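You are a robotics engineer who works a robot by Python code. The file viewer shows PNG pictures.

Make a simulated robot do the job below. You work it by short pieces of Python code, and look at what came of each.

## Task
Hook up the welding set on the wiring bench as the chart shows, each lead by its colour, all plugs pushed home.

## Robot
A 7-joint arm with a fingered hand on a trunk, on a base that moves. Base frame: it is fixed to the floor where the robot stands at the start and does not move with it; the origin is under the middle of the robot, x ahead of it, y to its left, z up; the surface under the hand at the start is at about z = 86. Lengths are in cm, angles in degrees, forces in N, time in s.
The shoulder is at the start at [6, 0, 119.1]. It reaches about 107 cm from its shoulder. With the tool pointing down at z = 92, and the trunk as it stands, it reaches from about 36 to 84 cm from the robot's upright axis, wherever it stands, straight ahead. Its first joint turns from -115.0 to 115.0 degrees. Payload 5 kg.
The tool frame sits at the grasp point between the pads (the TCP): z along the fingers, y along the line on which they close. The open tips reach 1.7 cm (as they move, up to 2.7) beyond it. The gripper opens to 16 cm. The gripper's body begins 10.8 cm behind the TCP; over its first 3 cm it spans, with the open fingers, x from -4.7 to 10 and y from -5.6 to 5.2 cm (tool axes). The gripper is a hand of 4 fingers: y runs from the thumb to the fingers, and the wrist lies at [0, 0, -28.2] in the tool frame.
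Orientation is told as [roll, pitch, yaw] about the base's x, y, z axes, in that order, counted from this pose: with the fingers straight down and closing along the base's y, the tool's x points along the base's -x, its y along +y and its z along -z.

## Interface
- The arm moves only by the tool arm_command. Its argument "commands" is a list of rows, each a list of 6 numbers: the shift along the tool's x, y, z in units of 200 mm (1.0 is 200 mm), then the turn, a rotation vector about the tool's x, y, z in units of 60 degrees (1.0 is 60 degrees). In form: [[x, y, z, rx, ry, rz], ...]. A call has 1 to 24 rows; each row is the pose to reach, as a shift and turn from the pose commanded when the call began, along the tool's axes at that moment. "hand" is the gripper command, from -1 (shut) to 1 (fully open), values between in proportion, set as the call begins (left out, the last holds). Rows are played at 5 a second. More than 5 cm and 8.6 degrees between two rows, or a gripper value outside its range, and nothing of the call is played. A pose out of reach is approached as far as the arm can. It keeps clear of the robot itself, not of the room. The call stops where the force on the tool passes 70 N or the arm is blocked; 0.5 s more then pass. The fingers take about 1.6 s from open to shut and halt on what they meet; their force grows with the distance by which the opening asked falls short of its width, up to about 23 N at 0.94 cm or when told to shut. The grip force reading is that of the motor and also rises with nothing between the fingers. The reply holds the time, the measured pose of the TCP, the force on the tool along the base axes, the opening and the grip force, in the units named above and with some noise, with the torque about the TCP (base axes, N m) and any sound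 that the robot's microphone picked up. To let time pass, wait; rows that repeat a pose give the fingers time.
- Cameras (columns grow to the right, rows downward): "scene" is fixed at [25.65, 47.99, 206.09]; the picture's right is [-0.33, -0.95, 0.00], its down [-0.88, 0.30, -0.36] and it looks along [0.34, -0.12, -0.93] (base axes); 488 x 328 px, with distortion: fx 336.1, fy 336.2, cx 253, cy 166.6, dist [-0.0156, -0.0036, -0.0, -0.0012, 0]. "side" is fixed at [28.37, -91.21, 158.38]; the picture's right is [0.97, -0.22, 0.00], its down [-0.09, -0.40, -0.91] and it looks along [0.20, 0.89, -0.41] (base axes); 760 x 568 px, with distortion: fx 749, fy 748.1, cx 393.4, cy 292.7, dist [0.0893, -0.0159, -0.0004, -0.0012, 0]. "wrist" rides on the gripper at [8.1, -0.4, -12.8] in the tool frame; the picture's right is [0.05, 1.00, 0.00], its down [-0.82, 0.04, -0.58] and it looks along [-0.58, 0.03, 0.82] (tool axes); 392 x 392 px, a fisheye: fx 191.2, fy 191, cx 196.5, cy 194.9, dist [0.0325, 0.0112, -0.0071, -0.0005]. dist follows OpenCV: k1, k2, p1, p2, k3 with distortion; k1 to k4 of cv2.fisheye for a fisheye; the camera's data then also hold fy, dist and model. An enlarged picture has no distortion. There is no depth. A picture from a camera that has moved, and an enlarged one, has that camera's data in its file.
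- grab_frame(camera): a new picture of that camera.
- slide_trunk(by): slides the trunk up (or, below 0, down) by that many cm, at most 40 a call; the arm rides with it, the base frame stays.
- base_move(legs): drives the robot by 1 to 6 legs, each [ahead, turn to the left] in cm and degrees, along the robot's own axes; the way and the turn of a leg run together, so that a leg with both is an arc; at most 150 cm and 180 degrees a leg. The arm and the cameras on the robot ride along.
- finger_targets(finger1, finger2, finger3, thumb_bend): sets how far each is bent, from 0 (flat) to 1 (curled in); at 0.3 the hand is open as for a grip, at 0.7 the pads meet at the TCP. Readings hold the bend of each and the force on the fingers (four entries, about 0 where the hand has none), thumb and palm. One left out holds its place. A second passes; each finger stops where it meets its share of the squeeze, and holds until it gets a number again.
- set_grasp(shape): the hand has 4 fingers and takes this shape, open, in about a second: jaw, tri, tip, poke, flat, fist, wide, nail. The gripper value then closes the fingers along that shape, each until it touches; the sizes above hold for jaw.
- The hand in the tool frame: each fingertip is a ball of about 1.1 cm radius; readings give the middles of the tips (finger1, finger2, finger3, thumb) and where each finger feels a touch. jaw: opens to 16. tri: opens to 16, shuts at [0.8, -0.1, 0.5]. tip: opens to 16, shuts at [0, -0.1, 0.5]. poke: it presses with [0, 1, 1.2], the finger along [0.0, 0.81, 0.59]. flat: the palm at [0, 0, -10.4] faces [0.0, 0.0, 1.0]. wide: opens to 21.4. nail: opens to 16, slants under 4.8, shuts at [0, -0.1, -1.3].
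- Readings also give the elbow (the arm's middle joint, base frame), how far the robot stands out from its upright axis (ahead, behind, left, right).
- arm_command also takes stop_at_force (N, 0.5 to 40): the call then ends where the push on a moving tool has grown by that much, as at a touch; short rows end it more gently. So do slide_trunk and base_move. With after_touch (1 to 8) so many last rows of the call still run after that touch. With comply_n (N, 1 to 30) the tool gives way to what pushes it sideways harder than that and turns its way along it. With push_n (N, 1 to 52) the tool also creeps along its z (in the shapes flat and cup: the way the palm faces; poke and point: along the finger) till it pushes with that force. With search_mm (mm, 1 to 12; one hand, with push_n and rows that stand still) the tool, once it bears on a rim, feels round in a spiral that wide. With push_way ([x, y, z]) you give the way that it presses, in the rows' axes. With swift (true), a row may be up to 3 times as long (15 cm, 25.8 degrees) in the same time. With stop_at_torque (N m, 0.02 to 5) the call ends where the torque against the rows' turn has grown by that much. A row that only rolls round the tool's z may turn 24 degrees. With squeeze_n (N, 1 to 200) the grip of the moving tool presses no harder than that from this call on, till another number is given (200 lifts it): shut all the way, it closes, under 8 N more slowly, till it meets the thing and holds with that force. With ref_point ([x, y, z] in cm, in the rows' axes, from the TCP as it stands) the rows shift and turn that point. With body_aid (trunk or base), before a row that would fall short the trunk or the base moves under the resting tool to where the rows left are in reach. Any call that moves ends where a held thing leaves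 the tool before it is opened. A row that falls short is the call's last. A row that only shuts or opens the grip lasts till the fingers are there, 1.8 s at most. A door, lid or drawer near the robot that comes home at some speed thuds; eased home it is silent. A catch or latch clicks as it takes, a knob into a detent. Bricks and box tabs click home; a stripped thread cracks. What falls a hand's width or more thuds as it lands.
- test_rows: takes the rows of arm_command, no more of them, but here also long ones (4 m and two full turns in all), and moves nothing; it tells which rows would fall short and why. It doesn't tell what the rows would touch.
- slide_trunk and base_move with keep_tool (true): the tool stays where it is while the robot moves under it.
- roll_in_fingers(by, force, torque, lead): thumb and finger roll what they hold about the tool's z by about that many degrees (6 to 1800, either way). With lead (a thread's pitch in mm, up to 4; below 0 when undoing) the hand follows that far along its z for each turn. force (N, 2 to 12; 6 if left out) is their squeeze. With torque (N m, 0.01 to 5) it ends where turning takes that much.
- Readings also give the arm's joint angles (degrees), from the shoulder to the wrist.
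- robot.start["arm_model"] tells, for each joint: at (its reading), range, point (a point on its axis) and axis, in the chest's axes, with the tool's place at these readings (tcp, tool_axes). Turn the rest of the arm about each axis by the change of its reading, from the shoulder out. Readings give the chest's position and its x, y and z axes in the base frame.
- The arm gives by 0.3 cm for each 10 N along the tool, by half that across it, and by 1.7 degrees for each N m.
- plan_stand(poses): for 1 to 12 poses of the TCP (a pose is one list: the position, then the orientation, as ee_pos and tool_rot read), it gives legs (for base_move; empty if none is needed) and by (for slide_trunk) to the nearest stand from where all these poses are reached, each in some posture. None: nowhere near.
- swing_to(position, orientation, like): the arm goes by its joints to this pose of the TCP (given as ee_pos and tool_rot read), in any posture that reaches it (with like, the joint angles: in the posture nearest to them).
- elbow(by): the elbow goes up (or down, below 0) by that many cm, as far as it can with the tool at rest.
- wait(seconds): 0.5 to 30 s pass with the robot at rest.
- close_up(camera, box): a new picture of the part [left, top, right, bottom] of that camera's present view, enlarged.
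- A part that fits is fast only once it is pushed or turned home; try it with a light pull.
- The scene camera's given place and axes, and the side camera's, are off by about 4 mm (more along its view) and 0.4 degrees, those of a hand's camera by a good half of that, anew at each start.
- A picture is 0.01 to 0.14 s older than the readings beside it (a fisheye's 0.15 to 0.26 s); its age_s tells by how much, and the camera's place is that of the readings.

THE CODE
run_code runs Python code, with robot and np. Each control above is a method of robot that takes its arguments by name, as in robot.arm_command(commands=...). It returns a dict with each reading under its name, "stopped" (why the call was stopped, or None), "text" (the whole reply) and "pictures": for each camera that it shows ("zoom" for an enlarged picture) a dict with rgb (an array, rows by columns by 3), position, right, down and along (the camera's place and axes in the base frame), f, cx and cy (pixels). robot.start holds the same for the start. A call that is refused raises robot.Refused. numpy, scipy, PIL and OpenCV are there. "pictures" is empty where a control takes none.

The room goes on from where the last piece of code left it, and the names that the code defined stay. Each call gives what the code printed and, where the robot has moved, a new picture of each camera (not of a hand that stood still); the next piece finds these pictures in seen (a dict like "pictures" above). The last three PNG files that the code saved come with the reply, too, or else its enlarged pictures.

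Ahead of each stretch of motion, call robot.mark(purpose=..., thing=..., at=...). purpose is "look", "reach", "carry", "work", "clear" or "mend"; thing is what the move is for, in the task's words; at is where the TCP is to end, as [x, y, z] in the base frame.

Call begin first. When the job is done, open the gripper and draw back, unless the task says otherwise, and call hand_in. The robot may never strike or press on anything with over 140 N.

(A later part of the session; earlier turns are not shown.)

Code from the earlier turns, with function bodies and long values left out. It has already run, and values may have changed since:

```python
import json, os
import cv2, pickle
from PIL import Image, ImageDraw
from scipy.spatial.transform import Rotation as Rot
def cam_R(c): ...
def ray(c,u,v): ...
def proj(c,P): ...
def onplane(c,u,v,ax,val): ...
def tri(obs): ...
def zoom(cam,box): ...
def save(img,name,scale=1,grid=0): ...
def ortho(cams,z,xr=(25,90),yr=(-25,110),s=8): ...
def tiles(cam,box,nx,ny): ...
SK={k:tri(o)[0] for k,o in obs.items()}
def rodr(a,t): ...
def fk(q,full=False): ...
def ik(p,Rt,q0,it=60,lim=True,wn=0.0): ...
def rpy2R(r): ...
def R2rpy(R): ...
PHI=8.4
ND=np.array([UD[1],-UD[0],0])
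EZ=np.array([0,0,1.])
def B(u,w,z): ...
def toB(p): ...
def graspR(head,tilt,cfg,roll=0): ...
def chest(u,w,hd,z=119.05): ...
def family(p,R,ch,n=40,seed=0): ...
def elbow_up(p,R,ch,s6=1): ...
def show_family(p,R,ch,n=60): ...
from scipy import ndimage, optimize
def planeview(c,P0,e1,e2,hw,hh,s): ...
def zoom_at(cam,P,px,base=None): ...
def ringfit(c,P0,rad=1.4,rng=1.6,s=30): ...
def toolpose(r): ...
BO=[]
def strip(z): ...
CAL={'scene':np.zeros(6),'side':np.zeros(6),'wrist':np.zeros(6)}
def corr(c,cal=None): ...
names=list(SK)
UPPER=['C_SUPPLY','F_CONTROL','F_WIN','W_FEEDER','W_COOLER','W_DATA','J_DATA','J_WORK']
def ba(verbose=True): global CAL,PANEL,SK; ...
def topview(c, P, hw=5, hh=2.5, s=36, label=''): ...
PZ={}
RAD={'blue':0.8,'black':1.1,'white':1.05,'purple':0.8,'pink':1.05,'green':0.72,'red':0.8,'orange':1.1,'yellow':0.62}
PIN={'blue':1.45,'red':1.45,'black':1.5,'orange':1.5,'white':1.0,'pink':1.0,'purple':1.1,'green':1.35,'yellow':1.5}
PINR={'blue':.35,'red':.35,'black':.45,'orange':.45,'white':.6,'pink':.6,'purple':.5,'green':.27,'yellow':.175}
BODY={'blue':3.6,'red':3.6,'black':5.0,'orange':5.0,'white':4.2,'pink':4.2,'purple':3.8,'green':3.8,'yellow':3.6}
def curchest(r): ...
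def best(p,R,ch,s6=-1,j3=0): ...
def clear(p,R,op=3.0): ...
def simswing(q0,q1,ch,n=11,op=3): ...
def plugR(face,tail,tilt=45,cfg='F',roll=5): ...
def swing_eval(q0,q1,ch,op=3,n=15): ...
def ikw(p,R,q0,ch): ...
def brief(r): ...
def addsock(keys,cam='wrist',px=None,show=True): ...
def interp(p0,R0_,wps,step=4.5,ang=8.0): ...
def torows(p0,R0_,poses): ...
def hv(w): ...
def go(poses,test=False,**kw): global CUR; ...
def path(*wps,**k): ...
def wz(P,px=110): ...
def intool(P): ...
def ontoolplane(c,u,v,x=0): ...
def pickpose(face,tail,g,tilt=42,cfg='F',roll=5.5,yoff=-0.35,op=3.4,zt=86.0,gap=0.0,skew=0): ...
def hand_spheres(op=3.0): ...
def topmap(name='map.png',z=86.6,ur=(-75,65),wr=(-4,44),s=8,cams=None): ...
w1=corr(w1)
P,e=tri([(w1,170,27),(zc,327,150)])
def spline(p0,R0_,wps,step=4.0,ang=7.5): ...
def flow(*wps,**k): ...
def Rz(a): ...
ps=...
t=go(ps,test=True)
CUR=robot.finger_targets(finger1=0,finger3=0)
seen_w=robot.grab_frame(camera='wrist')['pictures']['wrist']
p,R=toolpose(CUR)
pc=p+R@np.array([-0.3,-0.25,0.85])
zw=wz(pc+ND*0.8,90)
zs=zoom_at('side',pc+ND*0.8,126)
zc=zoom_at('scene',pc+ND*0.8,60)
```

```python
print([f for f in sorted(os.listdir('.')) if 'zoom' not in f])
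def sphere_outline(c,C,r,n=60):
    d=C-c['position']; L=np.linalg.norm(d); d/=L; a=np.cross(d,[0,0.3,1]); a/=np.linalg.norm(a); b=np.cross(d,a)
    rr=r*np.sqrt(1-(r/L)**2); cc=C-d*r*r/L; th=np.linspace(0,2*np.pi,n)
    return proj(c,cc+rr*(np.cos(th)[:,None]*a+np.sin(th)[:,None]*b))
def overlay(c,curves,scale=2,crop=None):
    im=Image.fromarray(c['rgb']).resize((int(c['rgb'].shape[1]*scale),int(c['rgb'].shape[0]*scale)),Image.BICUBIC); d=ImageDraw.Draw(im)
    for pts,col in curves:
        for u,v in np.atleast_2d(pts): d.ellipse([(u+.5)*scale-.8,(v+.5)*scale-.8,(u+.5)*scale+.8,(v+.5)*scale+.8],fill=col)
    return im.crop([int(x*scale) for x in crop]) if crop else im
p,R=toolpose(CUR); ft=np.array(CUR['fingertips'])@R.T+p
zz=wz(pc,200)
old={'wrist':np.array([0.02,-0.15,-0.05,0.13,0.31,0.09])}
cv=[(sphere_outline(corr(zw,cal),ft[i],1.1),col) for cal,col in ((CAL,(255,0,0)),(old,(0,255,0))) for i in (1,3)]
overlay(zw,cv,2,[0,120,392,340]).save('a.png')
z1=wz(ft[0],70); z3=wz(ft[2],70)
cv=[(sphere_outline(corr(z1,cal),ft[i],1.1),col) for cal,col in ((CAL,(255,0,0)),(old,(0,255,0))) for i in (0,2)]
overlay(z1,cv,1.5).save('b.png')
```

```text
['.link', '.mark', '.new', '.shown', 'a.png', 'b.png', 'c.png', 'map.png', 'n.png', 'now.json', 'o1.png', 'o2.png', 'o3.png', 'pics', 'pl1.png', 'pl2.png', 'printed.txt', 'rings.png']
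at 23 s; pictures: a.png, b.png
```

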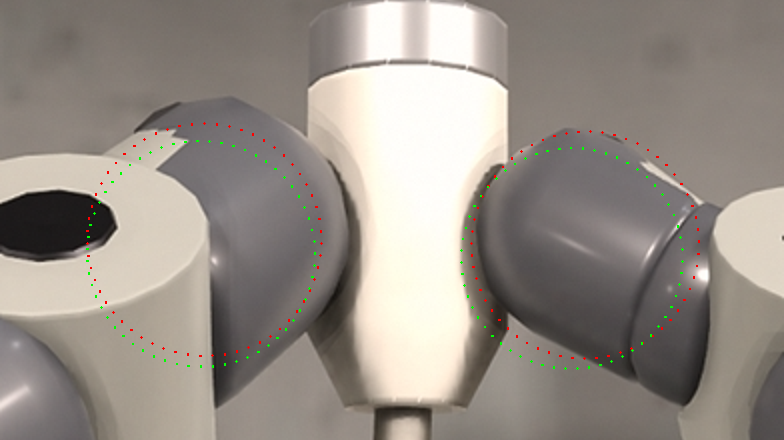

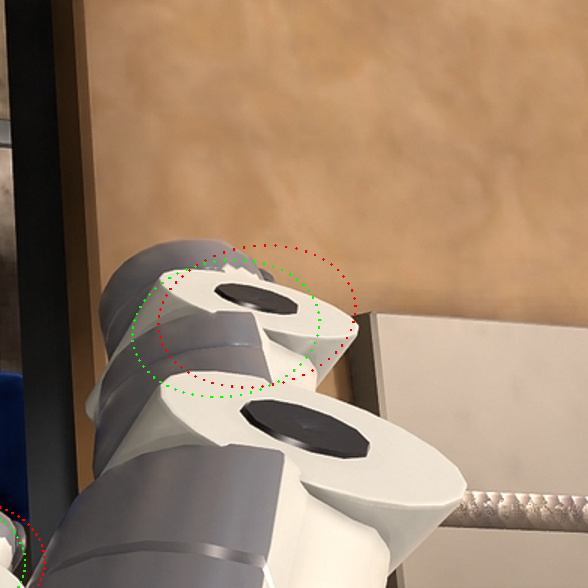

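```python
CYL={'blue':2.8,'red':2.8,'black':4.1,'orange':4.1,'white':3.35,'pink':3.35,'purple':2.9,'green':2.9,'yellow':2.8}
DIM={k:dict(R=RAD[k],pin=PIN[k],pr=PINR[k],body=BODY[k],cyl=CYL[k],col=0.7,tr=RAD[k]*0.55) for k in RAD}
def model_pts(c,F,a,D):
    """edge points (3D) and 3D tangents of a plug with face centre F, axis a"""
    v=c['position']-F; e1=v-a*(v@a); dist=np.linalg.norm(e1); e1/=dist; e2=np.cross(a,e1); P=[];T=[];K=[]
    def sil(s0,s1,r,n,tag):
        for s in np.linspace(s0,s1,n):
            for sg in (1,-1): P.append(F+a*s+r*(e1*r/dist+sg*e2*np.sqrt(1-(r/dist)**2))); T.append(a); K.append(tag)
    def circ(s,r,n,tag,amax=70,back=False):
        for t in np.radians(np.linspace(-amax,amax,n))+(np.pi if back else 0):
            P.append(F+a*s+r*(e1*np.cos(t)+e2*np.sin(t))); T.append(-e1*np.sin(t)+e2*np.cos(t)); K.append(tag)
    sil(-D['cyl']+0.1,-0.08,D['R'],14,'body'); sil(0.35,D['pin']-0.2,D['pr'],5,'pin')
    circ(-D['col'],D['R'],9,'col'); circ(0,D['R'],9,'face')
    if (v@a)>D['pin']: circ(D['pin'],D['pr']*0.85,5,'tip',45,True)
    else: circ(D['pin'],D['pr']*0.85,5,'tip',45)
    if (v@a)>-D['body']-2: circ(-D['body'],D['tr'],4,'tail',60)
    return np.array(P),np.array(T),K
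def occluded(c,P,S):
    if S is None: return np.zeros(len(P),bool)
    o=c['position']; d=P-o; L=np.linalg.norm(d,axis=1); d=d/L[:,None]; q=S[:,:3]-o; keep=np.linalg.norm(q,axis=1)>S[:,3]+2.2; q=q[keep]; r=S[keep,3]
    t=np.clip(d@q.T,0,L[:,None]); dd=np.sqrt(np.maximum(0,(q**2).sum(1)[None]-2*t*(d@q.T)+t**2))
    return (dd<r[None]+0.12).any(1)
def handworld(r=None):
    r=r or CUR; p,R=toolpose(r); ft=np.array(r['fingertips']); op=ft[1,1]-ft[3,1]-2.2; S=hand_spheres(max(op,0.2))
    S=np.vstack([S,[*ft[3],1.3],[*ft[1],1.12],[*ft[0],1.15],[*ft[2],1.15]]); S=S.copy(); S[:,:3]=S[:,:3]@R.T+p; return S
def fitplug(cams,F,a,col,S=None,zfix=None,pitch0=None,sig=(0.6,0.6,0.3,12,5),dims=False,rngs=(0.45,0.25,0.12,0.08),name='fit.png',scale=1):
    D=dict(DIM[col]); F=np.array(F,float); a=np.array(a,float)/np.linalg.norm(a)
    x0=np.r_[F,np.degrees(np.arctan2(a[1],a[0])),np.degrees(np.arcsin(a[2]))]; keys=['R','pin','pr','body','tr'] if dims else []
    x0=np.r_[x0,[D[k] for k in keys]]; sg=np.r_[sig,[0.15]*len(keys)].astype(float); x=x0.copy()
    def un(x):
        d=dict(D); d.update(zip(keys,x[5:])); h,pt=np.radians(x[3:5]); return x[:3],np.array([np.cos(h)*np.cos(pt),np.sin(h)*np.cos(pt),np.sin(pt)]),d
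    ims=[cv2.GaussianBlur(c['rgb'].astype(np.float32),(0,0),1.0) for c in cams]
    for rg in rngs:
        M=[]
        for c,im in zip(cams,ims):
            P,T,K=model_pts(c,*un(x)); uv=proj(c,P); t=proj(c,P+0.02*T)-uv; t/=np.linalg.norm(t,axis=1)[:,None]+1e-9; n=np.stack([-t[:,1],t[:,0]],1)
            ppc=c['f']/np.linalg.norm(x[:3]-c['position']); k=max(2.5,rg*ppc); ss=np.arange(-k-1,k+1.01,0.5)
            G=uv[:,None]+ss[None,:,None]*n[:,None]; pr=np.mean([cv2.remap(im,(G[...,0]+o*t[:,0:1]).astype(np.float32),(G[...,1]+o*t[:,1:2]).astype(np.float32),cv2.INTER_LINEAR) for o in (-1,0,1)],0)
            g=np.linalg.norm(np.gradient(pr,axis=1),axis=2)*2/(pr.mean(2)+25); gw=g*np.exp(-0.5*(ss/k)**2)[None]; gw[:,:2]=0; gw[:,-2:]=0; i=gw.argmax(1); ar=np.arange(len(i)); i=np.clip(i,1,len(ss)-2)
            den=g[ar,i-1]-2*g[ar,i]+g[ar,i+1]; off=ss[i]+0.5*np.clip(0.5*(g[ar,i-1]-g[ar,i+1])/np.where(den<-1e-6,den,-1e9),-1,1)
            h,w=im.shape[:2]; ok=(g[ar,i]>0.025)&~occluded(c,P,S)&(uv[:,0]>4)&(uv[:,0]<w-4)&(uv[:,1]>4)&(uv[:,1]<h-4)
            M.append((c,uv+off[:,None]*n,n,ok,ppc,len(P)))
        def res(x):
            F_,a_,d=un(x); o=[(x-x0)/sg]
            for c,q,n,ok,ppc,N in M:
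                P=model_pts(c,F_,a_,d)[0]
                if len(P)!=N: P=np.resize(P,(N,3))
                e=((proj(c,P)-q)*n).sum(1)[ok]; o.append(e/max(0.8,0.025*ppc))
            if zfix is not None: o.append([(F_[2]-a_[2]*1.5-zfix-d['R'])/0.02])
            return np.concatenate(o)
        s=optimize.least_squares(res,x,loss='cauchy',f_scale=1.2,x_scale=sg); x=s.x
    F_,a_,d=un(x); sd=np.sqrt(np.diag(np.linalg.inv(s.jac.T@s.jac+1e-6*np.eye(len(x)))))
    tiles_=[]
    for c,q,n,ok,ppc,N in M:
        P=model_pts(c,F_,a_,d)[0]; uv=proj(c,P); sc_=min(4,48/ppc)*scale; cen=proj(c,F_-a_*1.2); hw=3.9*ppc
        if len(P)!=N: ok=np.ones(len(P),bool)
        tiles_.append(np.array(overlay(c,[(uv[ok],(255,0,0)),(uv[~ok],(0,160,255))] if (~ok).any() and ok.any() else [(uv,(255,0,0) if ok.any() else (0,160,255))],sc_,[cen[0]-hw,cen[1]-hw,cen[0]+hw,cen[1]+hw]).resize((int(370*scale),int(370*scale)))))
    if name: save(np.hstack(tiles_),name)
    print(col,'face B',toB(F_),'head',round(x[3]-PHI,1),'pitch',round(x[4],1),'sd',sd[:5],'n',[int(m[3].sum()) for m in M],{k:round(d[k],3) for k in keys})
    return F_,a_,d
p,R=toolpose(CUR); a0=ND.copy(); F0=pc+a0*2.6
F,a,d=fitplug([corr(zw),corr(zs),corr(zc)],F0,a0,'white',handworld(),dims=True)
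print('tool',intool(F),R.T@a, 'socket',toB(SK['C_CONTROL']))
```

```text
white face B [-50.68   8.27  91.23] head -0.0 pitch 1.8 sd [0.01 0.01 0.01 0.34 0.53] n [46, 18, 42] {'R': np.float64(1.028), 'pin': np.float64(1.096), 'pr': np.float64(0.349), 'body': np.float64(4.022), 'tr': np.float64(0.591)}
tool [ 1.14 -0.1   2.96] [ 0.76 -0.    0.65] socket [-50.64  -0.44  90.59]
at 23 s; pictures: fit.png
```

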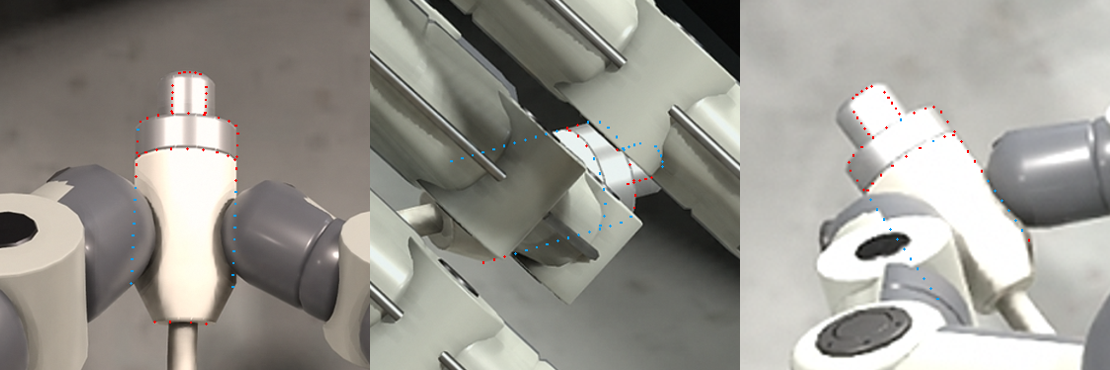

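```python
S_=handworld(); ims=[]
for col,Fb,hd in (('purple',(-35.9,14.5),-90),('blue',(-37.3,3.6),-90),('red',(-32.7,24.8),-90),('orange',(-28.4,29),-90)):
    F0=B(*Fb,86+RAD[col]-0.3); a0=Rz(hd)@ND
    cams=[corr(zoom_at('side',F0,126)),corr(zoom_at('scene',F0,60))]
    if col in('purple','blue'): cams.append(corr(wz(F0,66)))
    else: cams.append(corr(PZ[col+'R']))
    F,a,d=fitplug(cams,F0,a0,col,S_ if col in('purple','blue') else None,sig=(.5,.5,.5,8,3),rngs=(0.5,0.35,0.2,0.12,0.08),name='t.png',scale=0.7); print('   table z',F[2]-a[2]*1.5-RAD[col]); ims.append(np.array(Image.open('t.png')))
save(np.vstack(ims),'fit.png'); os.remove('t.png')
```

```text
purple face B [-35.87  14.36  86.29] head -90.2 pitch -1.0 sd [0.01 0.01 0.01 0.22 0.38] n [0, 59, 65] {}
   table z 85.52086530824288
blue face B [-37.22   3.54  86.36] head -90.1 pitch -1.0 sd [0.01 0.01 0.01 0.26 0.37] n [17, 61, 65] {}
   table z 85.5824445038207
red face B [-32.69  24.75  86.41] head -88.7 pitch -0.8 sd [0.   0.01 0.01 0.18 0.39] n [65, 61, 61] {}
   table z 85.63292552095038
orange face B [-28.41  29.02  86.71] head -89.9 pitch -0.7 sd [0.   0.01 0.01 0.14 0.4 ] n [65, 61, 65] {}
   table z 85.62644064963376
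at 23 s; pictures: fit.png
```

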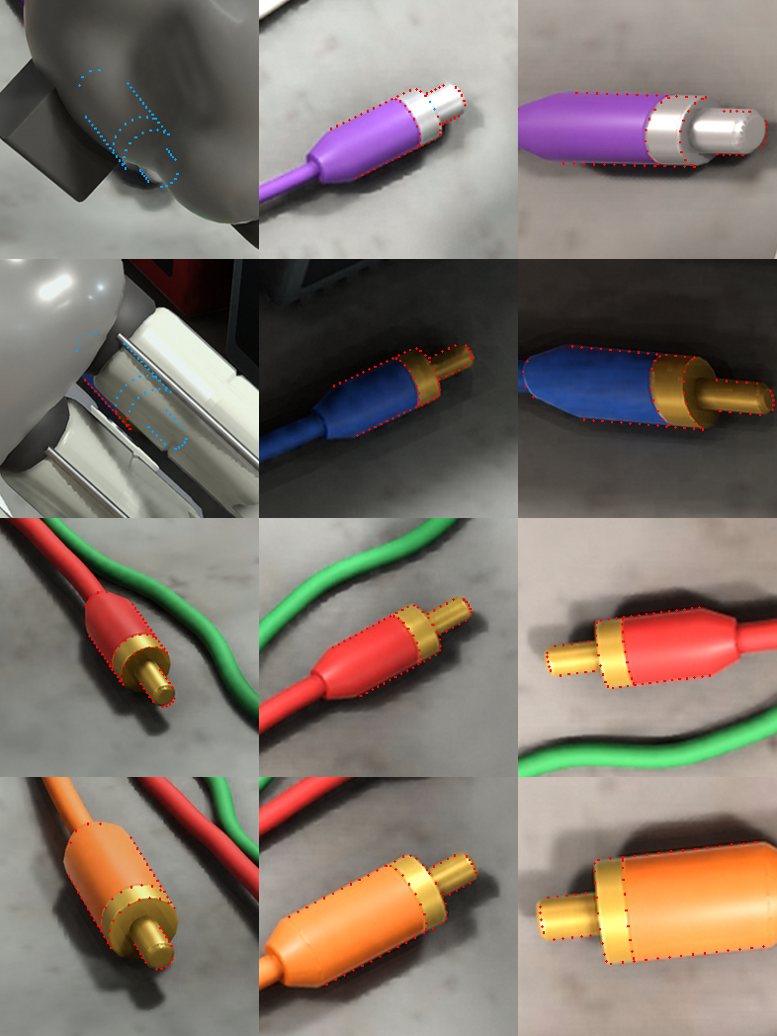

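```python
ZL=[91.0,0.03]; WC=None
def ba(verbose=True,sp=0.06,sr=0.1):
    global CAL,SK,PANEL
    keyf=lambda c: tuple(np.round(c['position']/0.3).astype(int))
    poses=[]
    for k,c,uv in BO:
        if c['cam']=='wrist' and not any(np.linalg.norm(c['position']-q)<0.3 for q in poses): poses.append(np.array(c['position']))
    pid=[int(np.argmin([np.linalg.norm(c['position']-q) for q in poses])) if c['cam']=='wrist' else -1 for k,c,uv in BO]
    def unpack(x):
        cal={'scene':x[0:6],'side':x[6:12],'wrist':x[12:18]}; slope,w0,zl,zu=x[18:22]; wu=dict(zip('CFWJ',x[22:26]))
        S={k:B(x[26+i],w0+slope*x[26+i]+wu[k[0]],zu if k in UPPER else zl) for i,k in enumerate(names)}
        return cal,S,x[44:].reshape(-1,6)
    def res(x):
        cal,S,pe=unpack(x); o=[]
        for (k,c,uv),i in zip(BO,pid):
            cc=corr(c,cal if i<0 else {'wrist':cal['wrist']+pe[i]}); e=(proj(cc,S[k])-uv)/c['f']; dist=np.linalg.norm(S[k]-cc['position'])
            o.append(e/{'side':0.00012,'scene':0.0002,'wrist':np.hypot(0.0004,0.015/dist)}[c['cam']])
        for n_,sp_,sr_ in (('scene',0.3,0.3),('side',0.3,0.3),('wrist',0.18,0.2)):
            o.append(cal[n_][:3]/(sp_*np.array([1,1,1.6]))); o.append(cal[n_][3:]/sr_)
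        o.append(x[22:26]/0.03); o.append([(x[20]-ZL[0])/ZL[1],(x[21]-x[20]-7)/0.03]); o.append((pe/np.array([sp]*3+[sr]*3)).ravel())
        if WC is not None: o.append([(x[19]+x[18]*u_-w_)/0.05 for u_,w_ in WC])
        return np.concatenate(o)
    x0=np.r_[CAL['scene'],CAL['side'],CAL['wrist'],PANEL,[toB(SK[k])[0] for k in names],np.zeros(6*len(poses))]
    s=optimize.least_squares(res,x0,loss='soft_l1',f_scale=2); CAL,SK,pe=unpack(s.x); PANEL=s.x[18:26]
    sd=np.sqrt(np.diag(np.linalg.inv(s.jac.T@s.jac)))
    if verbose:
        print('rms',np.sqrt(np.mean(s.fun**2)).round(2),'max',np.abs(s.fun).max().round(1),'cost',round(s.cost,1)); print(CAL); print('slope deg',np.degrees(s.x[18]).round(2),'w0,zl,zu',s.x[19:22],'sd',sd[19:22],sd[26].round(2)); print(pe)
        print({k:round(float(toB(SK[k])[0]),2) for k in names})
    return s
ZL=[91,5]; s=ba(); ZL=[91,0.03]; s=ba()
```

```text
rms 0.33 max 1.1 cost 8.0
{'scene': array([-0.19, -0.1 ,  0.12,  0.16, -0.23, -0.12]), 'side': array([-0.04,  0.01,  0.1 ,  0.05,  0.09, -0.02]), 'wrist': array([-0.02, -0.08,  0.03,  0.17,  0.23,  0.08])}
slope deg -0.08 w0,zl,zu [-0.45 90.92 97.94] sd [0.13 0.18 0.17] 0.07
[[ 0.02  0.   -0.   -0.01  0.09  0.01]
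 [ 0.   -0.06  0.01  0.07  0.03  0.06]
 [-0.02  0.04 -0.01 -0.01 -0.07 -0.06]]
{'C_SUPPLY': -45.08, 'C_RETURN': -40.08, 'C_CONTROL': -50.6, 'F_CONTROL': -10.0, 'F_WIN': -20.02, 'F_POWER': -5.5, 'F_GAS': -14.52, 'F_WOUT': -25.55, 'W_MINUS': 30.57, 'W_SENSE': 21.57, 'W_PLUS': 12.54, 'W_FEEDER': 8.04, 'W_COOLER': 17.04, 'W_DATA': 26.56, 'J_GAS': 54.63, 'J_SENSE': 46.62, 'J_DATA': 50.63, 'J_WORK': 42.6}
rms 0.33 max 1.1 cost 8.1
{'scene': array([-0.17, -0.11,  0.07,  0.16, -0.23, -0.12]), 'side': array([-0.06, -0.04,  0.11,  0.06,  0.09, -0.02]), 'wrist': array([-0.02, -0.07, -0.03,  0.17,  0.23,  0.08])}
slope deg -0.08 w0,zl,zu [-0.42 91.   98.01] sd [0.12 0.03 0.03] 0.06
[[ 0.01  0.01 -0.   -0.02  0.09  0.01]
 [ 0.01 -0.06  0.01  0.07  0.04  0.07]
 [-0.03  0.04 -0.01 -0.01 -0.07 -0.06]]
{'C_SUPPLY': -45.07, 'C_RETURN': -40.07, 'C_CONTROL': -50.59, 'F_CONTROL': -10.0, 'F_WIN': -20.02, 'F_POWER': -5.5, 'F_GAS': -14.51, 'F_WOUT': -25.54, 'W_MINUS': 30.56, 'W_SENSE': 21.56, 'W_PLUS': 12.54, 'W_FEEDER': 8.04, 'W_COOLER': 17.04, 'W_DATA': 26.55, 'J_GAS': 54.61, 'J_SENSE': 46.6, 'J_DATA': 50.61, 'J_WORK': 42.59}
at 23 s; pictures: none, as the robot has not moved
```

```python
F,a,d=fitplug([corr(zw),corr(zs),corr(zc)],B(-50.7,8.2,91.55),ND,'white',handworld(),sig=(.3,.3,.15,3,3),rngs=(0.2,0.12,0.08))
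print('tool',intool(F),R.T@a, 'socket',toB(SK['C_CONTROL']))
zk=wz(SK['C_CONTROL'],66); print(toB(ringfit(corr(zk),SK['C_CONTROL'],rng=0.5)[1]))
```

```text
white face B [-50.61   8.33  91.53] head 2.0 pitch -2.1 sd [0.01 0.01 0.01 0.39 0.43] n [40, 16, 40] {}
tool [ 1.3  -0.15  2.69] [ 0.72 -0.04  0.69] socket [-50.59  -0.35  91.  ]
[-50.65  -0.35  91.06]
at 23 s; pictures: fit.png
```

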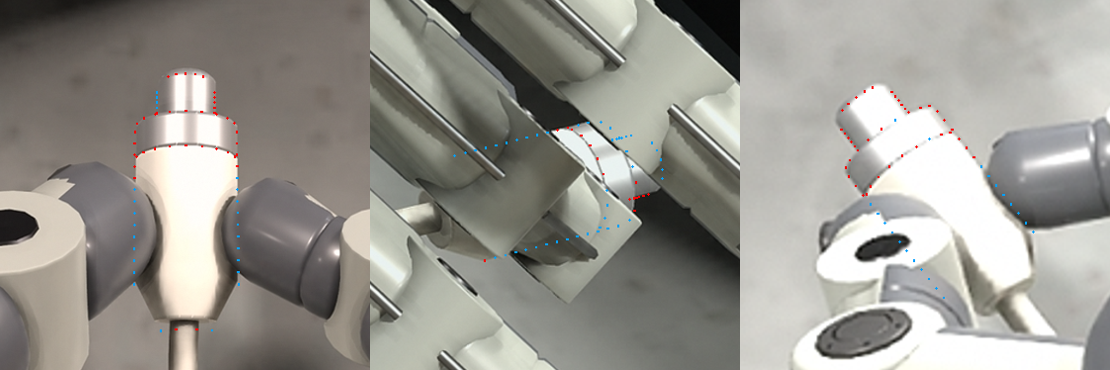

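```python
def held_from(F,a):
    p,R=toolpose(CUR); return R.T@(F-p),R.T@a
def aim(H,sock,col,gap,yaw=-2.0,pitch=0.0,droll=0.0):
    """tool pose that puts the pin tip 'gap' before the socket, axis nearly normal"""
    p,R=toolpose(CUR); a=R@H[1]; t=Rz(yaw-0.08)@(ND*np.cos(np.radians(pitch))+EZ*np.sin(np.radians(pitch)))
    v=np.cross(a,t); Rn=rodr(v/(np.linalg.norm(v)+1e-12),np.arctan2(np.linalg.norm(v),a@t))@R; Rn=rodr(t,np.radians(droll))@Rn
    tip=H[0]+H[1]*DIM[col]['pin']
    return SK[sock]-ND*gap-Rn@tip,Rn
DIM['white']['body']=DIM['pink']['body']=4.1
H=held_from(B(-50.65,8.33,91.53),ND)
pt,Rt=aim(H,'C_CONTROL','white',0.5); print(toB(pt),clear(pt,Rt,1.4))
go(path((pt-ND*2.0,Rt,2.5),(pt,Rt,0.8))+[(pt,Rt)]); print(CUR['fingertips'],CUR['finger forces'],CUR['bend'])
def look(sock,col,H,extra=('side',),S=True):
    p,R=toolpose(CUR); F=p+R@H[0]; a=R@H[1]
    zw=wz(F-a*0.8,100); cams=[corr(zw)]+[corr(zoom_at(c,F-a*1.2,{'side':126,'scene':60}[c])) for c in extra]
    F,a,d=fitplug(cams,F,a,col,handworld(),sig=(.2,.2,.1,3,2),rngs=(0.25,0.12,0.08))
    uv,P,rad,q,n=ringfit(cams[0],SK[sock],rng=0.3); tip=F+a*DIM[col]['pin']
    print('ring',toB(P),round(rad,2),round(q,1),n,'nominal',toB(SK[sock]),'tip',toB(tip))
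    return F,a,P,zw
F,a,P,zw=look('C_CONTROL','white',H,('side','scene')); save(zw['rgb'],'a.png',1.3)
```

```text
[-50.47   3.91  92.14] (np.float64(4.05), np.float64(2.4), np.float64(26.3))
t 24.1 stop None | B [-50.56   3.97  92.13] rot [4.8, 41.8, -170.5] F [-0.4, 0.3, -0.1] M [0.01, 0.0, 0.05] w 13.25 g 8.5 q [ 31  44  25 110  19 -15  51]
    ['touch: [-, [-0.26, 0.88, 0.84], -, [-0.28, -1.13, 0.72]]', "joints allow a turn about the tool's z of: [190.0, -360.0]"]
[[3.05, 12.31, -1.43], [-0.03, 1.64, 0.61], [-2.93, 11.24, -0.32], [0.0, -2.01, 0.36]] [0.1, 8.4, 0.0, 0.0, 8.3, 0.0] [0.03, 0.68, 0.12, 0.66]
white face B [-50.51   1.11  90.96] head 0.1 pitch -0.5 sd [0.01 0.01 0.01 0.36 0.44] n [48, 18, 40] {}
ring [-50.57  -0.35  91.19] 1.39 16.5 61 nominal [-50.59  -0.35  91.  ] tip [-50.51   0.11  90.95]
at 24 s; pictures: scene, wrist, side, fit.png, a.png
```

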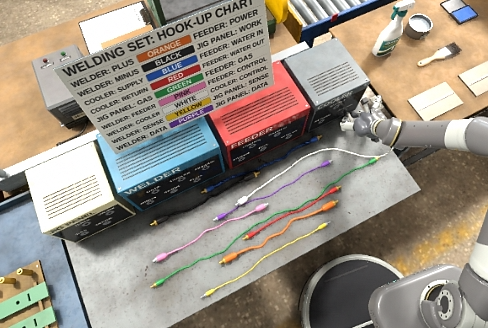

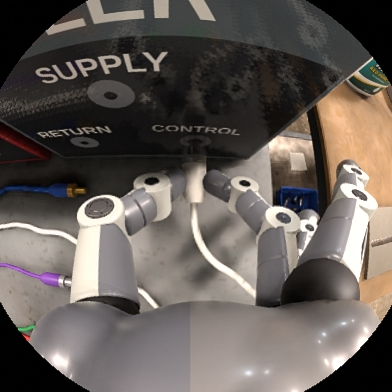

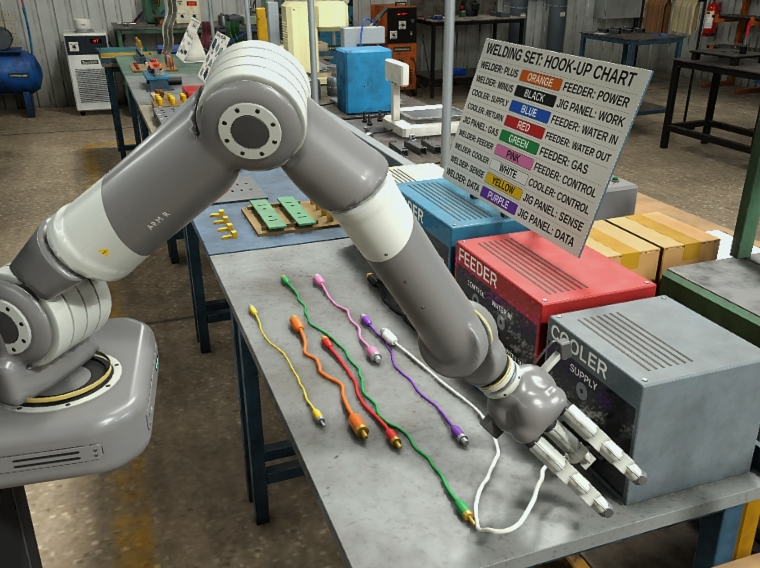

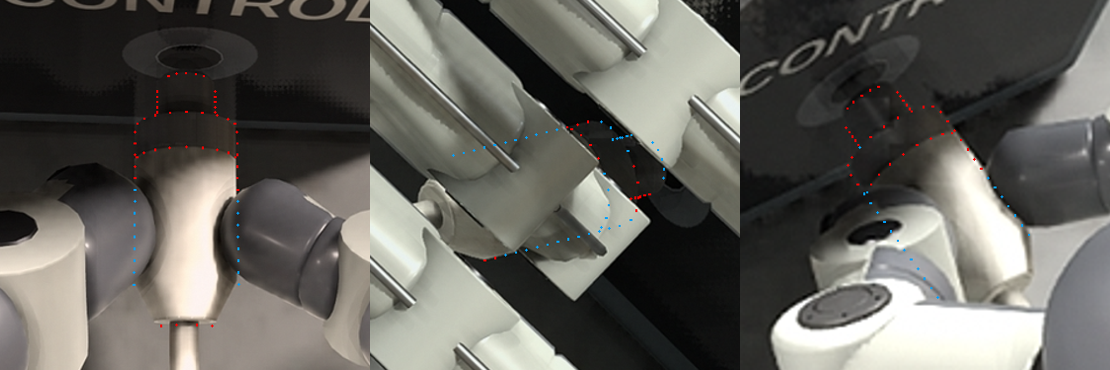

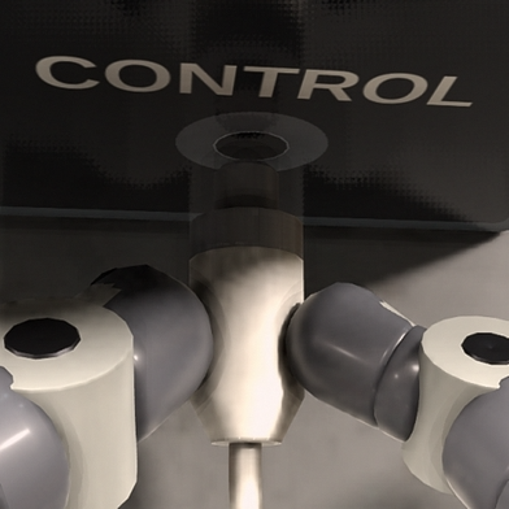

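```python
robot.mark(purpose='work', thing='white plug into COOLER CONTROL', at=(np.array(CUR['ee_pos'])+1.5*ND).tolist())
def push(n=14,search=3,rows=3,**kw):
    global CUR
    p,R=toolpose(CUR); k=dict(commands=[[0]*6]*rows,push_n=n,push_way=(R.T@ND).tolist(),**kw)
    if search: k['search_mm']=search
    CUR=robot.arm_command(**k); brief(CUR); print('moved',toB(CUR['ee_pos'])-toB(p),CUR['fingertips'],CUR['finger forces'])
push(14,3)
p,R=toolpose(CUR)
def bright(im,g=0.55): return (255*(im/255.)**g).astype(np.uint8)
zw=wz(SK['C_CONTROL']-ND*1.5,100); save(bright(zw['rgb']),'a.png',1.3)
zs=zoom_at('scene',SK['C_CONTROL']-ND*1.5,60); save(bright(zs['rgb']),'b.png')
```

```text
t 26.7 stop stopped in row 3: the held thing left the tool; the commanded pose is now the measured one | B [-50.46   2.91  92.18] rot [4.8, 41.8, -170.5] F [-0.2, 0.4, 0.6] M [-0.03, 0.03, 0.02] w 12.91 g 0.1 q [ 29  44  24 109  20 -14  51]
    ['mean force: [-2.52, -0.58, 0.51]', "joints allow a turn about the tool's z of: [190.0, -360.0]", 'the tool went since the first touch: [0.43, 0.08, 0.13]', 'stopped in row 3: the held thing left the tool; the commanded pose is now the measured one']
moved [ 0.11 -1.07  0.05] [[2.98, 12.62, -1.62], [0.02, 0.62, 0.2], [-2.97, 12.37, -1.51], [0.0, -1.43, 0.19]] [0.0, 0.1, 0.0, 0.0, 0.1, 0.0]
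at 27 s; pictures: scene, wrist, side, a.png, b.png
```

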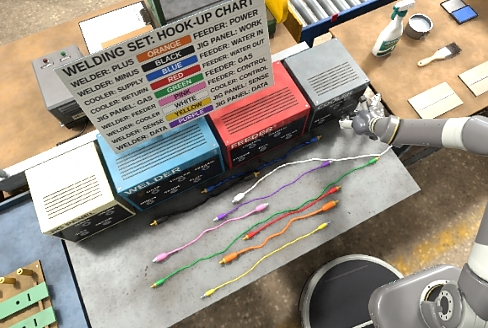

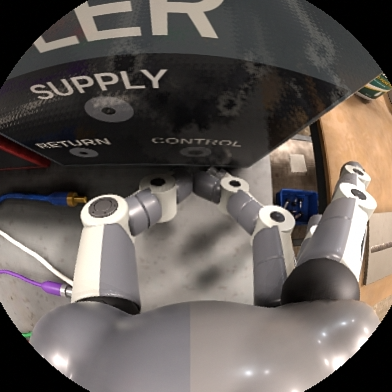

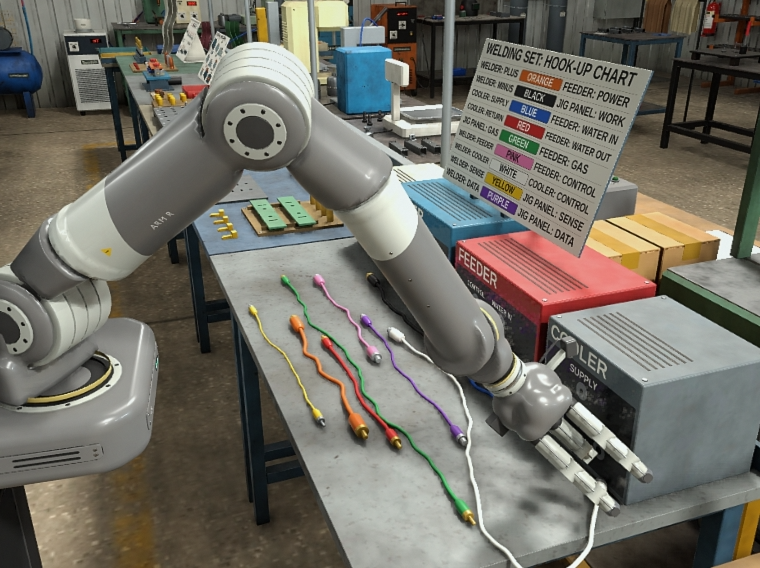

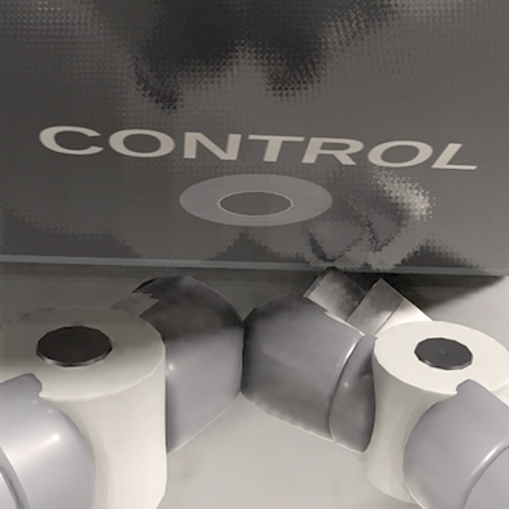

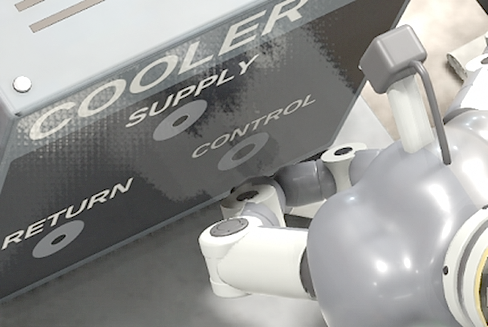

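```python
w=robot.grab_frame(camera='wrist')['pictures']['wrist']; w['cam']='wrist'
z=wz(B(-54,4,87),200); save(bright(topview(corr(z),B(-54,5,87.05),8,7,30),0.7),'a.png')
zs=zoom_at('side',B(-54,5,88),170); save(bright(zs['rgb'],0.7),'b.png')
topmap(ur=(-75,15),s=11)
```

```text
at 27 s; pictures: a.png, b.png, map.png
```

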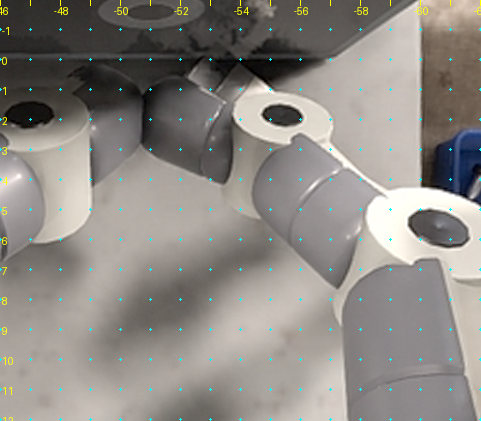

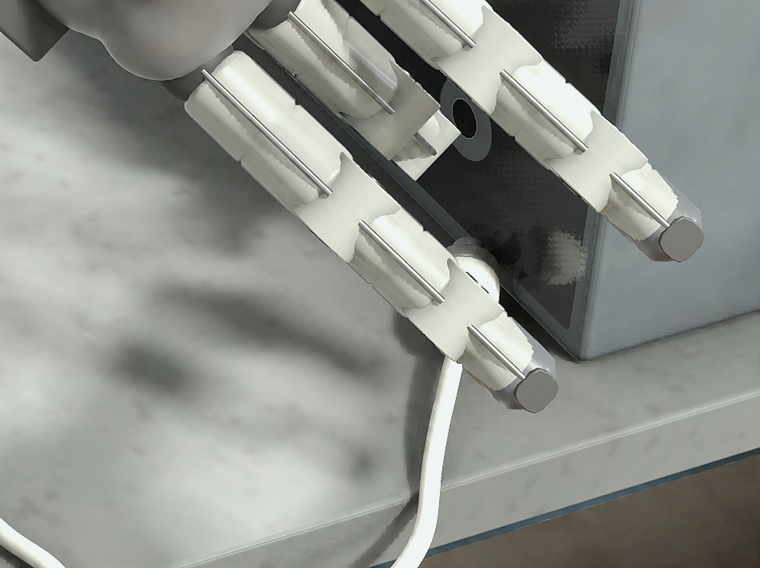

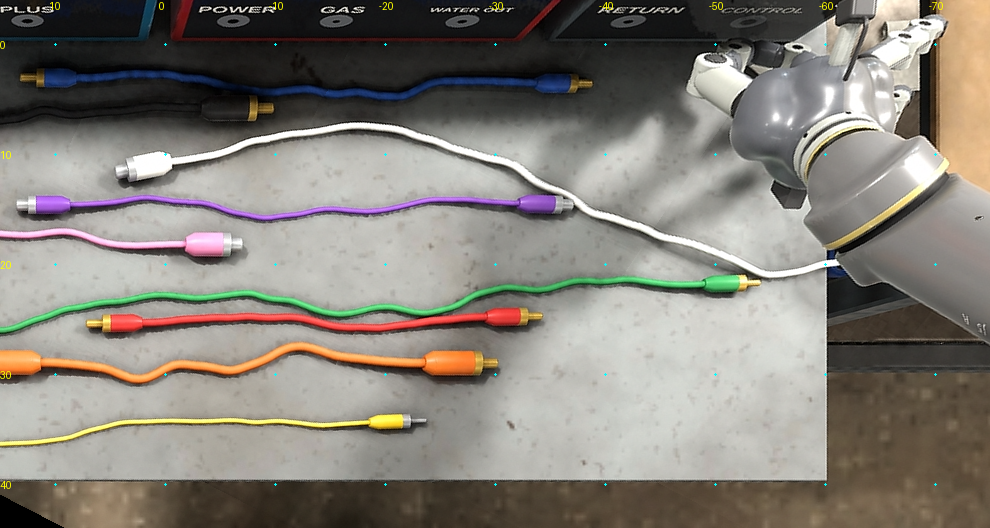

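```python
robot.mark(purpose='mend', thing='white plug that slipped out', at=B(-55.2,3.2,87.2).tolist())
Rn=graspR(PHI+42,38,'F',0); pn=B(-57.5,7.5,95)
ps=flow((pn,Rn),step=2.5,ang=7); print([clear(*x,op=0.2)[:2] for x in ps], clear(pn,Rn,16))
go(ps)
CUR=robot.set_grasp(shape='nail'); brief(CUR); print(CUR['fingertips'],CUR['bend'])
z=wz(B(-54.5,2.5,87),110); save(bright(topview(corr(z),B(-54.5,2.5,87.05),6,5,40),0.7),'a.png')
```

```text
[(np.float64(4.54), np.float64(2.1)), (np.float64(4.94), np.float64(2.73)), (np.float64(5.35), np.float64(3.38)), (np.float64(5.76), np.float64(4.02)), (np.float64(6.17), np.float64(4.31)), (np.float64(6.58), np.float64(4.71)), (np.float64(6.92), np.float64(5.22))] (np.float64(6.92), np.float64(4.18), np.float64(34.8))
t 28.9 stop None | B [-57.5    7.64  95.04] rot [0.1, 37.8, -129.8] F [0.1, -0.1, 0.1] M [0.04, 0.0, 0.0] w 12.91 g 0.1 q [ 60  61  50  87 -19  45   2]
    ["joints allow a turn about the tool's z of: [220.0, -200.0]"]
t 29.8 stop None | B [-57.48   7.63  95.03] rot [0.1, 37.8, -129.9] F [0.4, -0.5, 0.0] M [0.02, 0.0, 0.02] w 15.97 g 0.1 q [ 60  61  50  87 -19  45   2]
[[2.95, 12.52, -1.52], [0.02, 8.39, 0.96], [-2.96, 12.52, -1.53], [0.04, -8.41, 0.75]] [0.01, 0.33, 0.01, 0.32]
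at 30 s; pictures: scene, wrist, side, a.png
```

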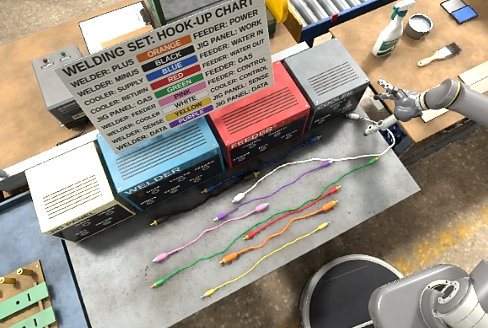

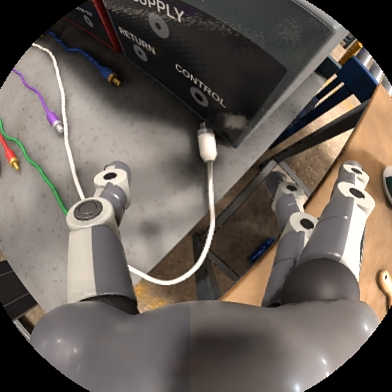

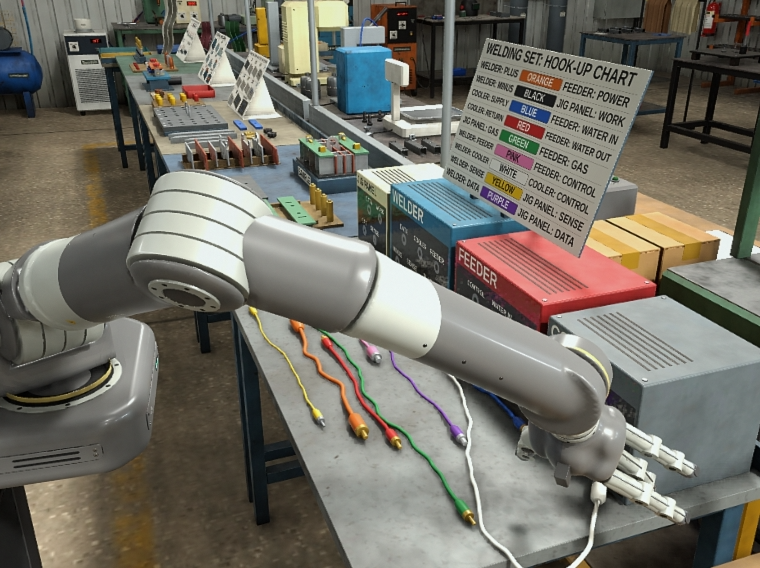

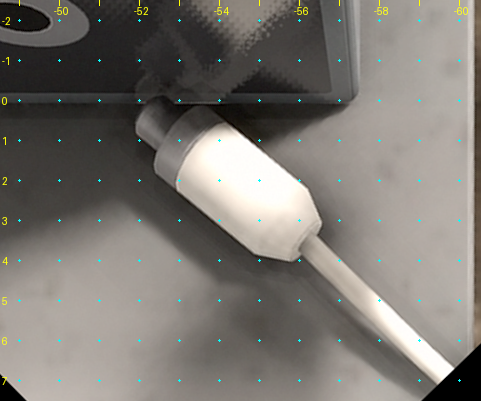

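```python
Rn=graspR(PHI+42,38,'F',0); c=B(-55.6,3.3,90.5); pn=c-Rn@np.array([0,0,-0.5])
ps=path((pn,Rn,0.8)); ps=[(toolpose(CUR)[0],Rn)]*2+ps+[(pn,Rn)]*1; print(len(ps),clear(pn,Rn,3.2))
go(ps,hand=hv(3.2)); print(CUR['fingertips'],CUR['bend'])
zw=wz(np.array(CUR['ee_pos']),200); save(bright(zw['rgb'],0.7),'a.png',2,20)
zs=zoom_at('side',np.array(CUR['ee_pos']),140); save(bright(zs['rgb'],0.7),'b.png',1,50)
zc=zoom_at('scene',np.array(CUR['ee_pos']),60); save(bright(zc['rgb'],0.8),'c.png',1.3,50)
```

```text
12 (np.float64(2.02), np.float64(0.08), np.float64(31.8))
t 32.6 stop None | B [-55.51   2.9   90.11] rot [0.0, 37.9, -129.5] F [-0.1, 0.1, 0.1] M [0.07, 0.02, -0.01] w 3.37 g 0.0 q [ 52  67  47  79 -20  43   3]
    ["joints allow a turn about the tool's z of: [220.0, -200.0]"]
[[3.02, 11.96, -1.03], [0.01, 2.63, -1.19], [-3.04, 12.17, -1.06], [0.05, -2.94, -1.45]] [0.04, 0.67, 0.04, 0.52]
at 33 s; pictures: scene, wrist, side, a.png, b.png, c.png
```

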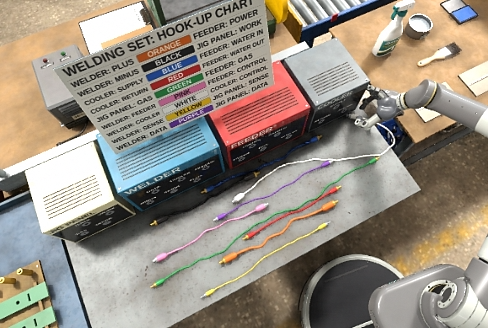

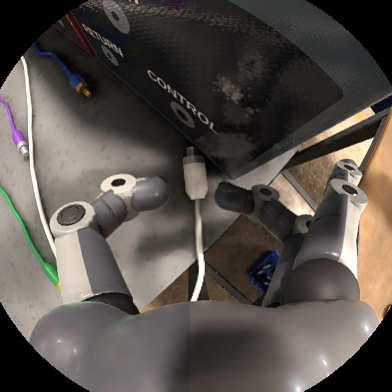

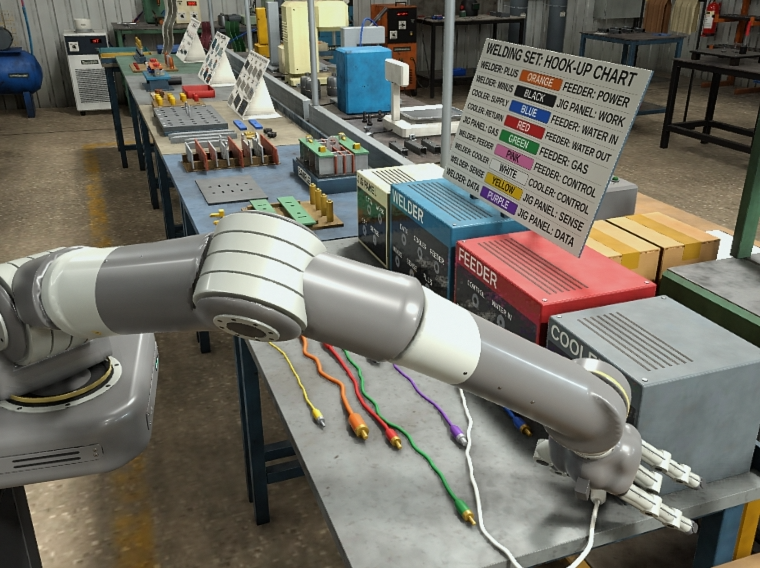

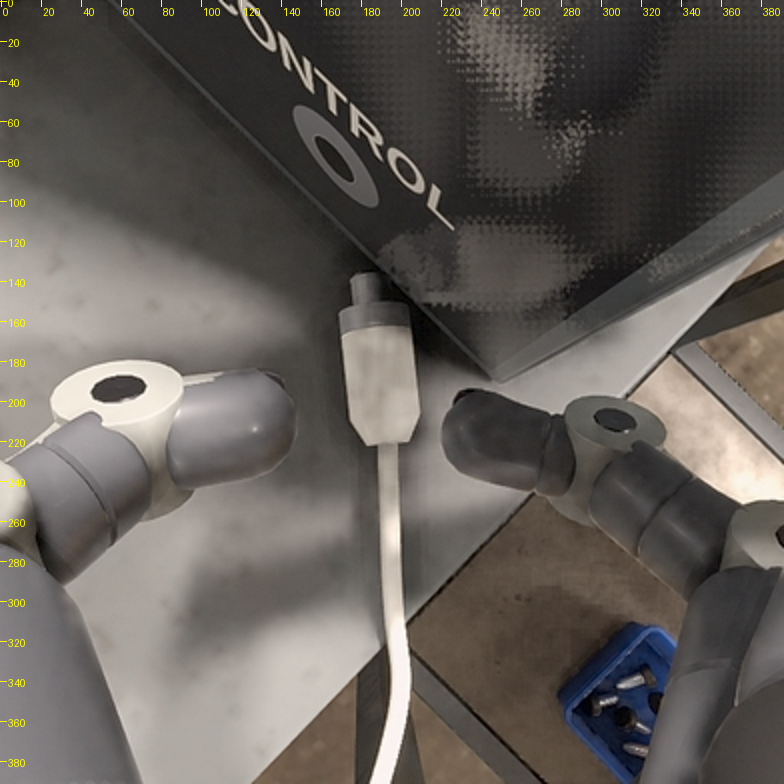

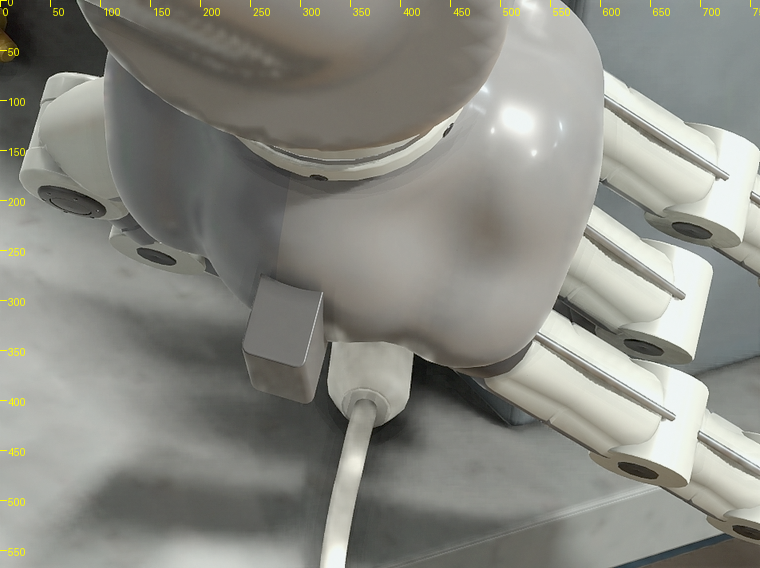

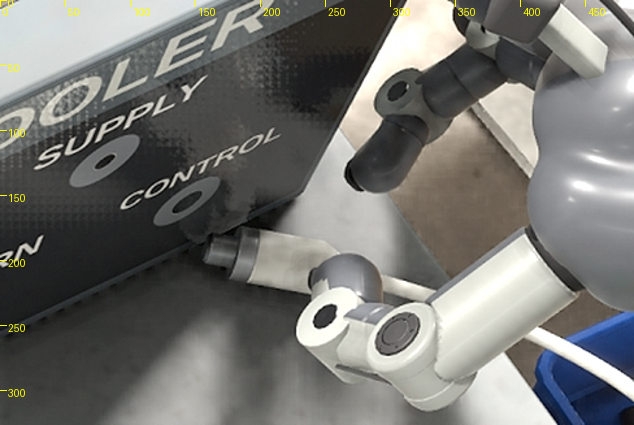

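```python
Rn=graspR(PHI+43,38,'F',1); c=B(-55.4,3.0,87.0); pn=c-Rn@np.array([0,0.15,-1.32])
print(toB(pn))
go(path((pn+[0,0,1.4],Rn,1.0)))
go(path((pn-[0,0,0.2],Rn,0.25)),stop_at_force=3); 
def tipsB(): 
    p,R=toolpose(CUR); return np.array([toB(p+R@np.array(t)) for t in CUR['fingertips']])
print(CUR['fingertips'],CUR['finger forces']); print(tipsB())
zw=wz(np.array(CUR['ee_pos']),160); save(bright(zw['rgb'],0.7),'a.png',1.5,20)
zc=zoom_at('scene',np.array(CUR['ee_pos']),50); save(bright(zc['rgb'],0.8),'c.png',1.2,50)
```

```text
[-54.75   2.5   85.96]
t 33.6 stop None | B [-54.53   2.64  87.5 ] rot [1.2, 38.3, -127.7] F [-1.1, -0.8, 0.5] M [0.01, -0.01, -0.03] w 3.2 g 0.1 q [ 52  70  48  78 -22  41   3]
    ["joints allow a turn about the tool's z of: [220.0, -200.0]"]
t 35.6 stop stopped in row 7: the force on the tool changed by as much as was asked; the commanded pose now lies on the row's line, as far along as the tool got | B [-54.69   2.67  86.32] rot [1.1, 38.2, -127.6] F [-0.5, 0.1, 3.0] M [0.03, 0.0, -0.01] w 3.16 g 0.0 q [ 51  72  47  78 -22  40   2]
    ['touch: [-, -, -, [-0.84, -1.89, -0.13]]', "joints allow a turn about the tool's z of: [220.0, -190.0]", "stopped in row 7: the force on the tool changed by as much as was asked; the commanded pose now lies on the row's line, as far along as the tool got"]
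[[2.99, 12.28, -1.3], [0.04, 2.57, -1.15], [-3.01, 12.3, -1.32], [0.07, -2.8, -1.39]] [0.0, 0.1, 0.1, 0.1, 2.1, 0.0]
[[-62.53  -6.85  89.38]
 [-57.01   1.41  87.29]
 [-65.82  -3.46  85.68]
 [-53.19   5.19  87.41]]
at 36 s; pictures: scene, wrist, side, a.png, c.png
```

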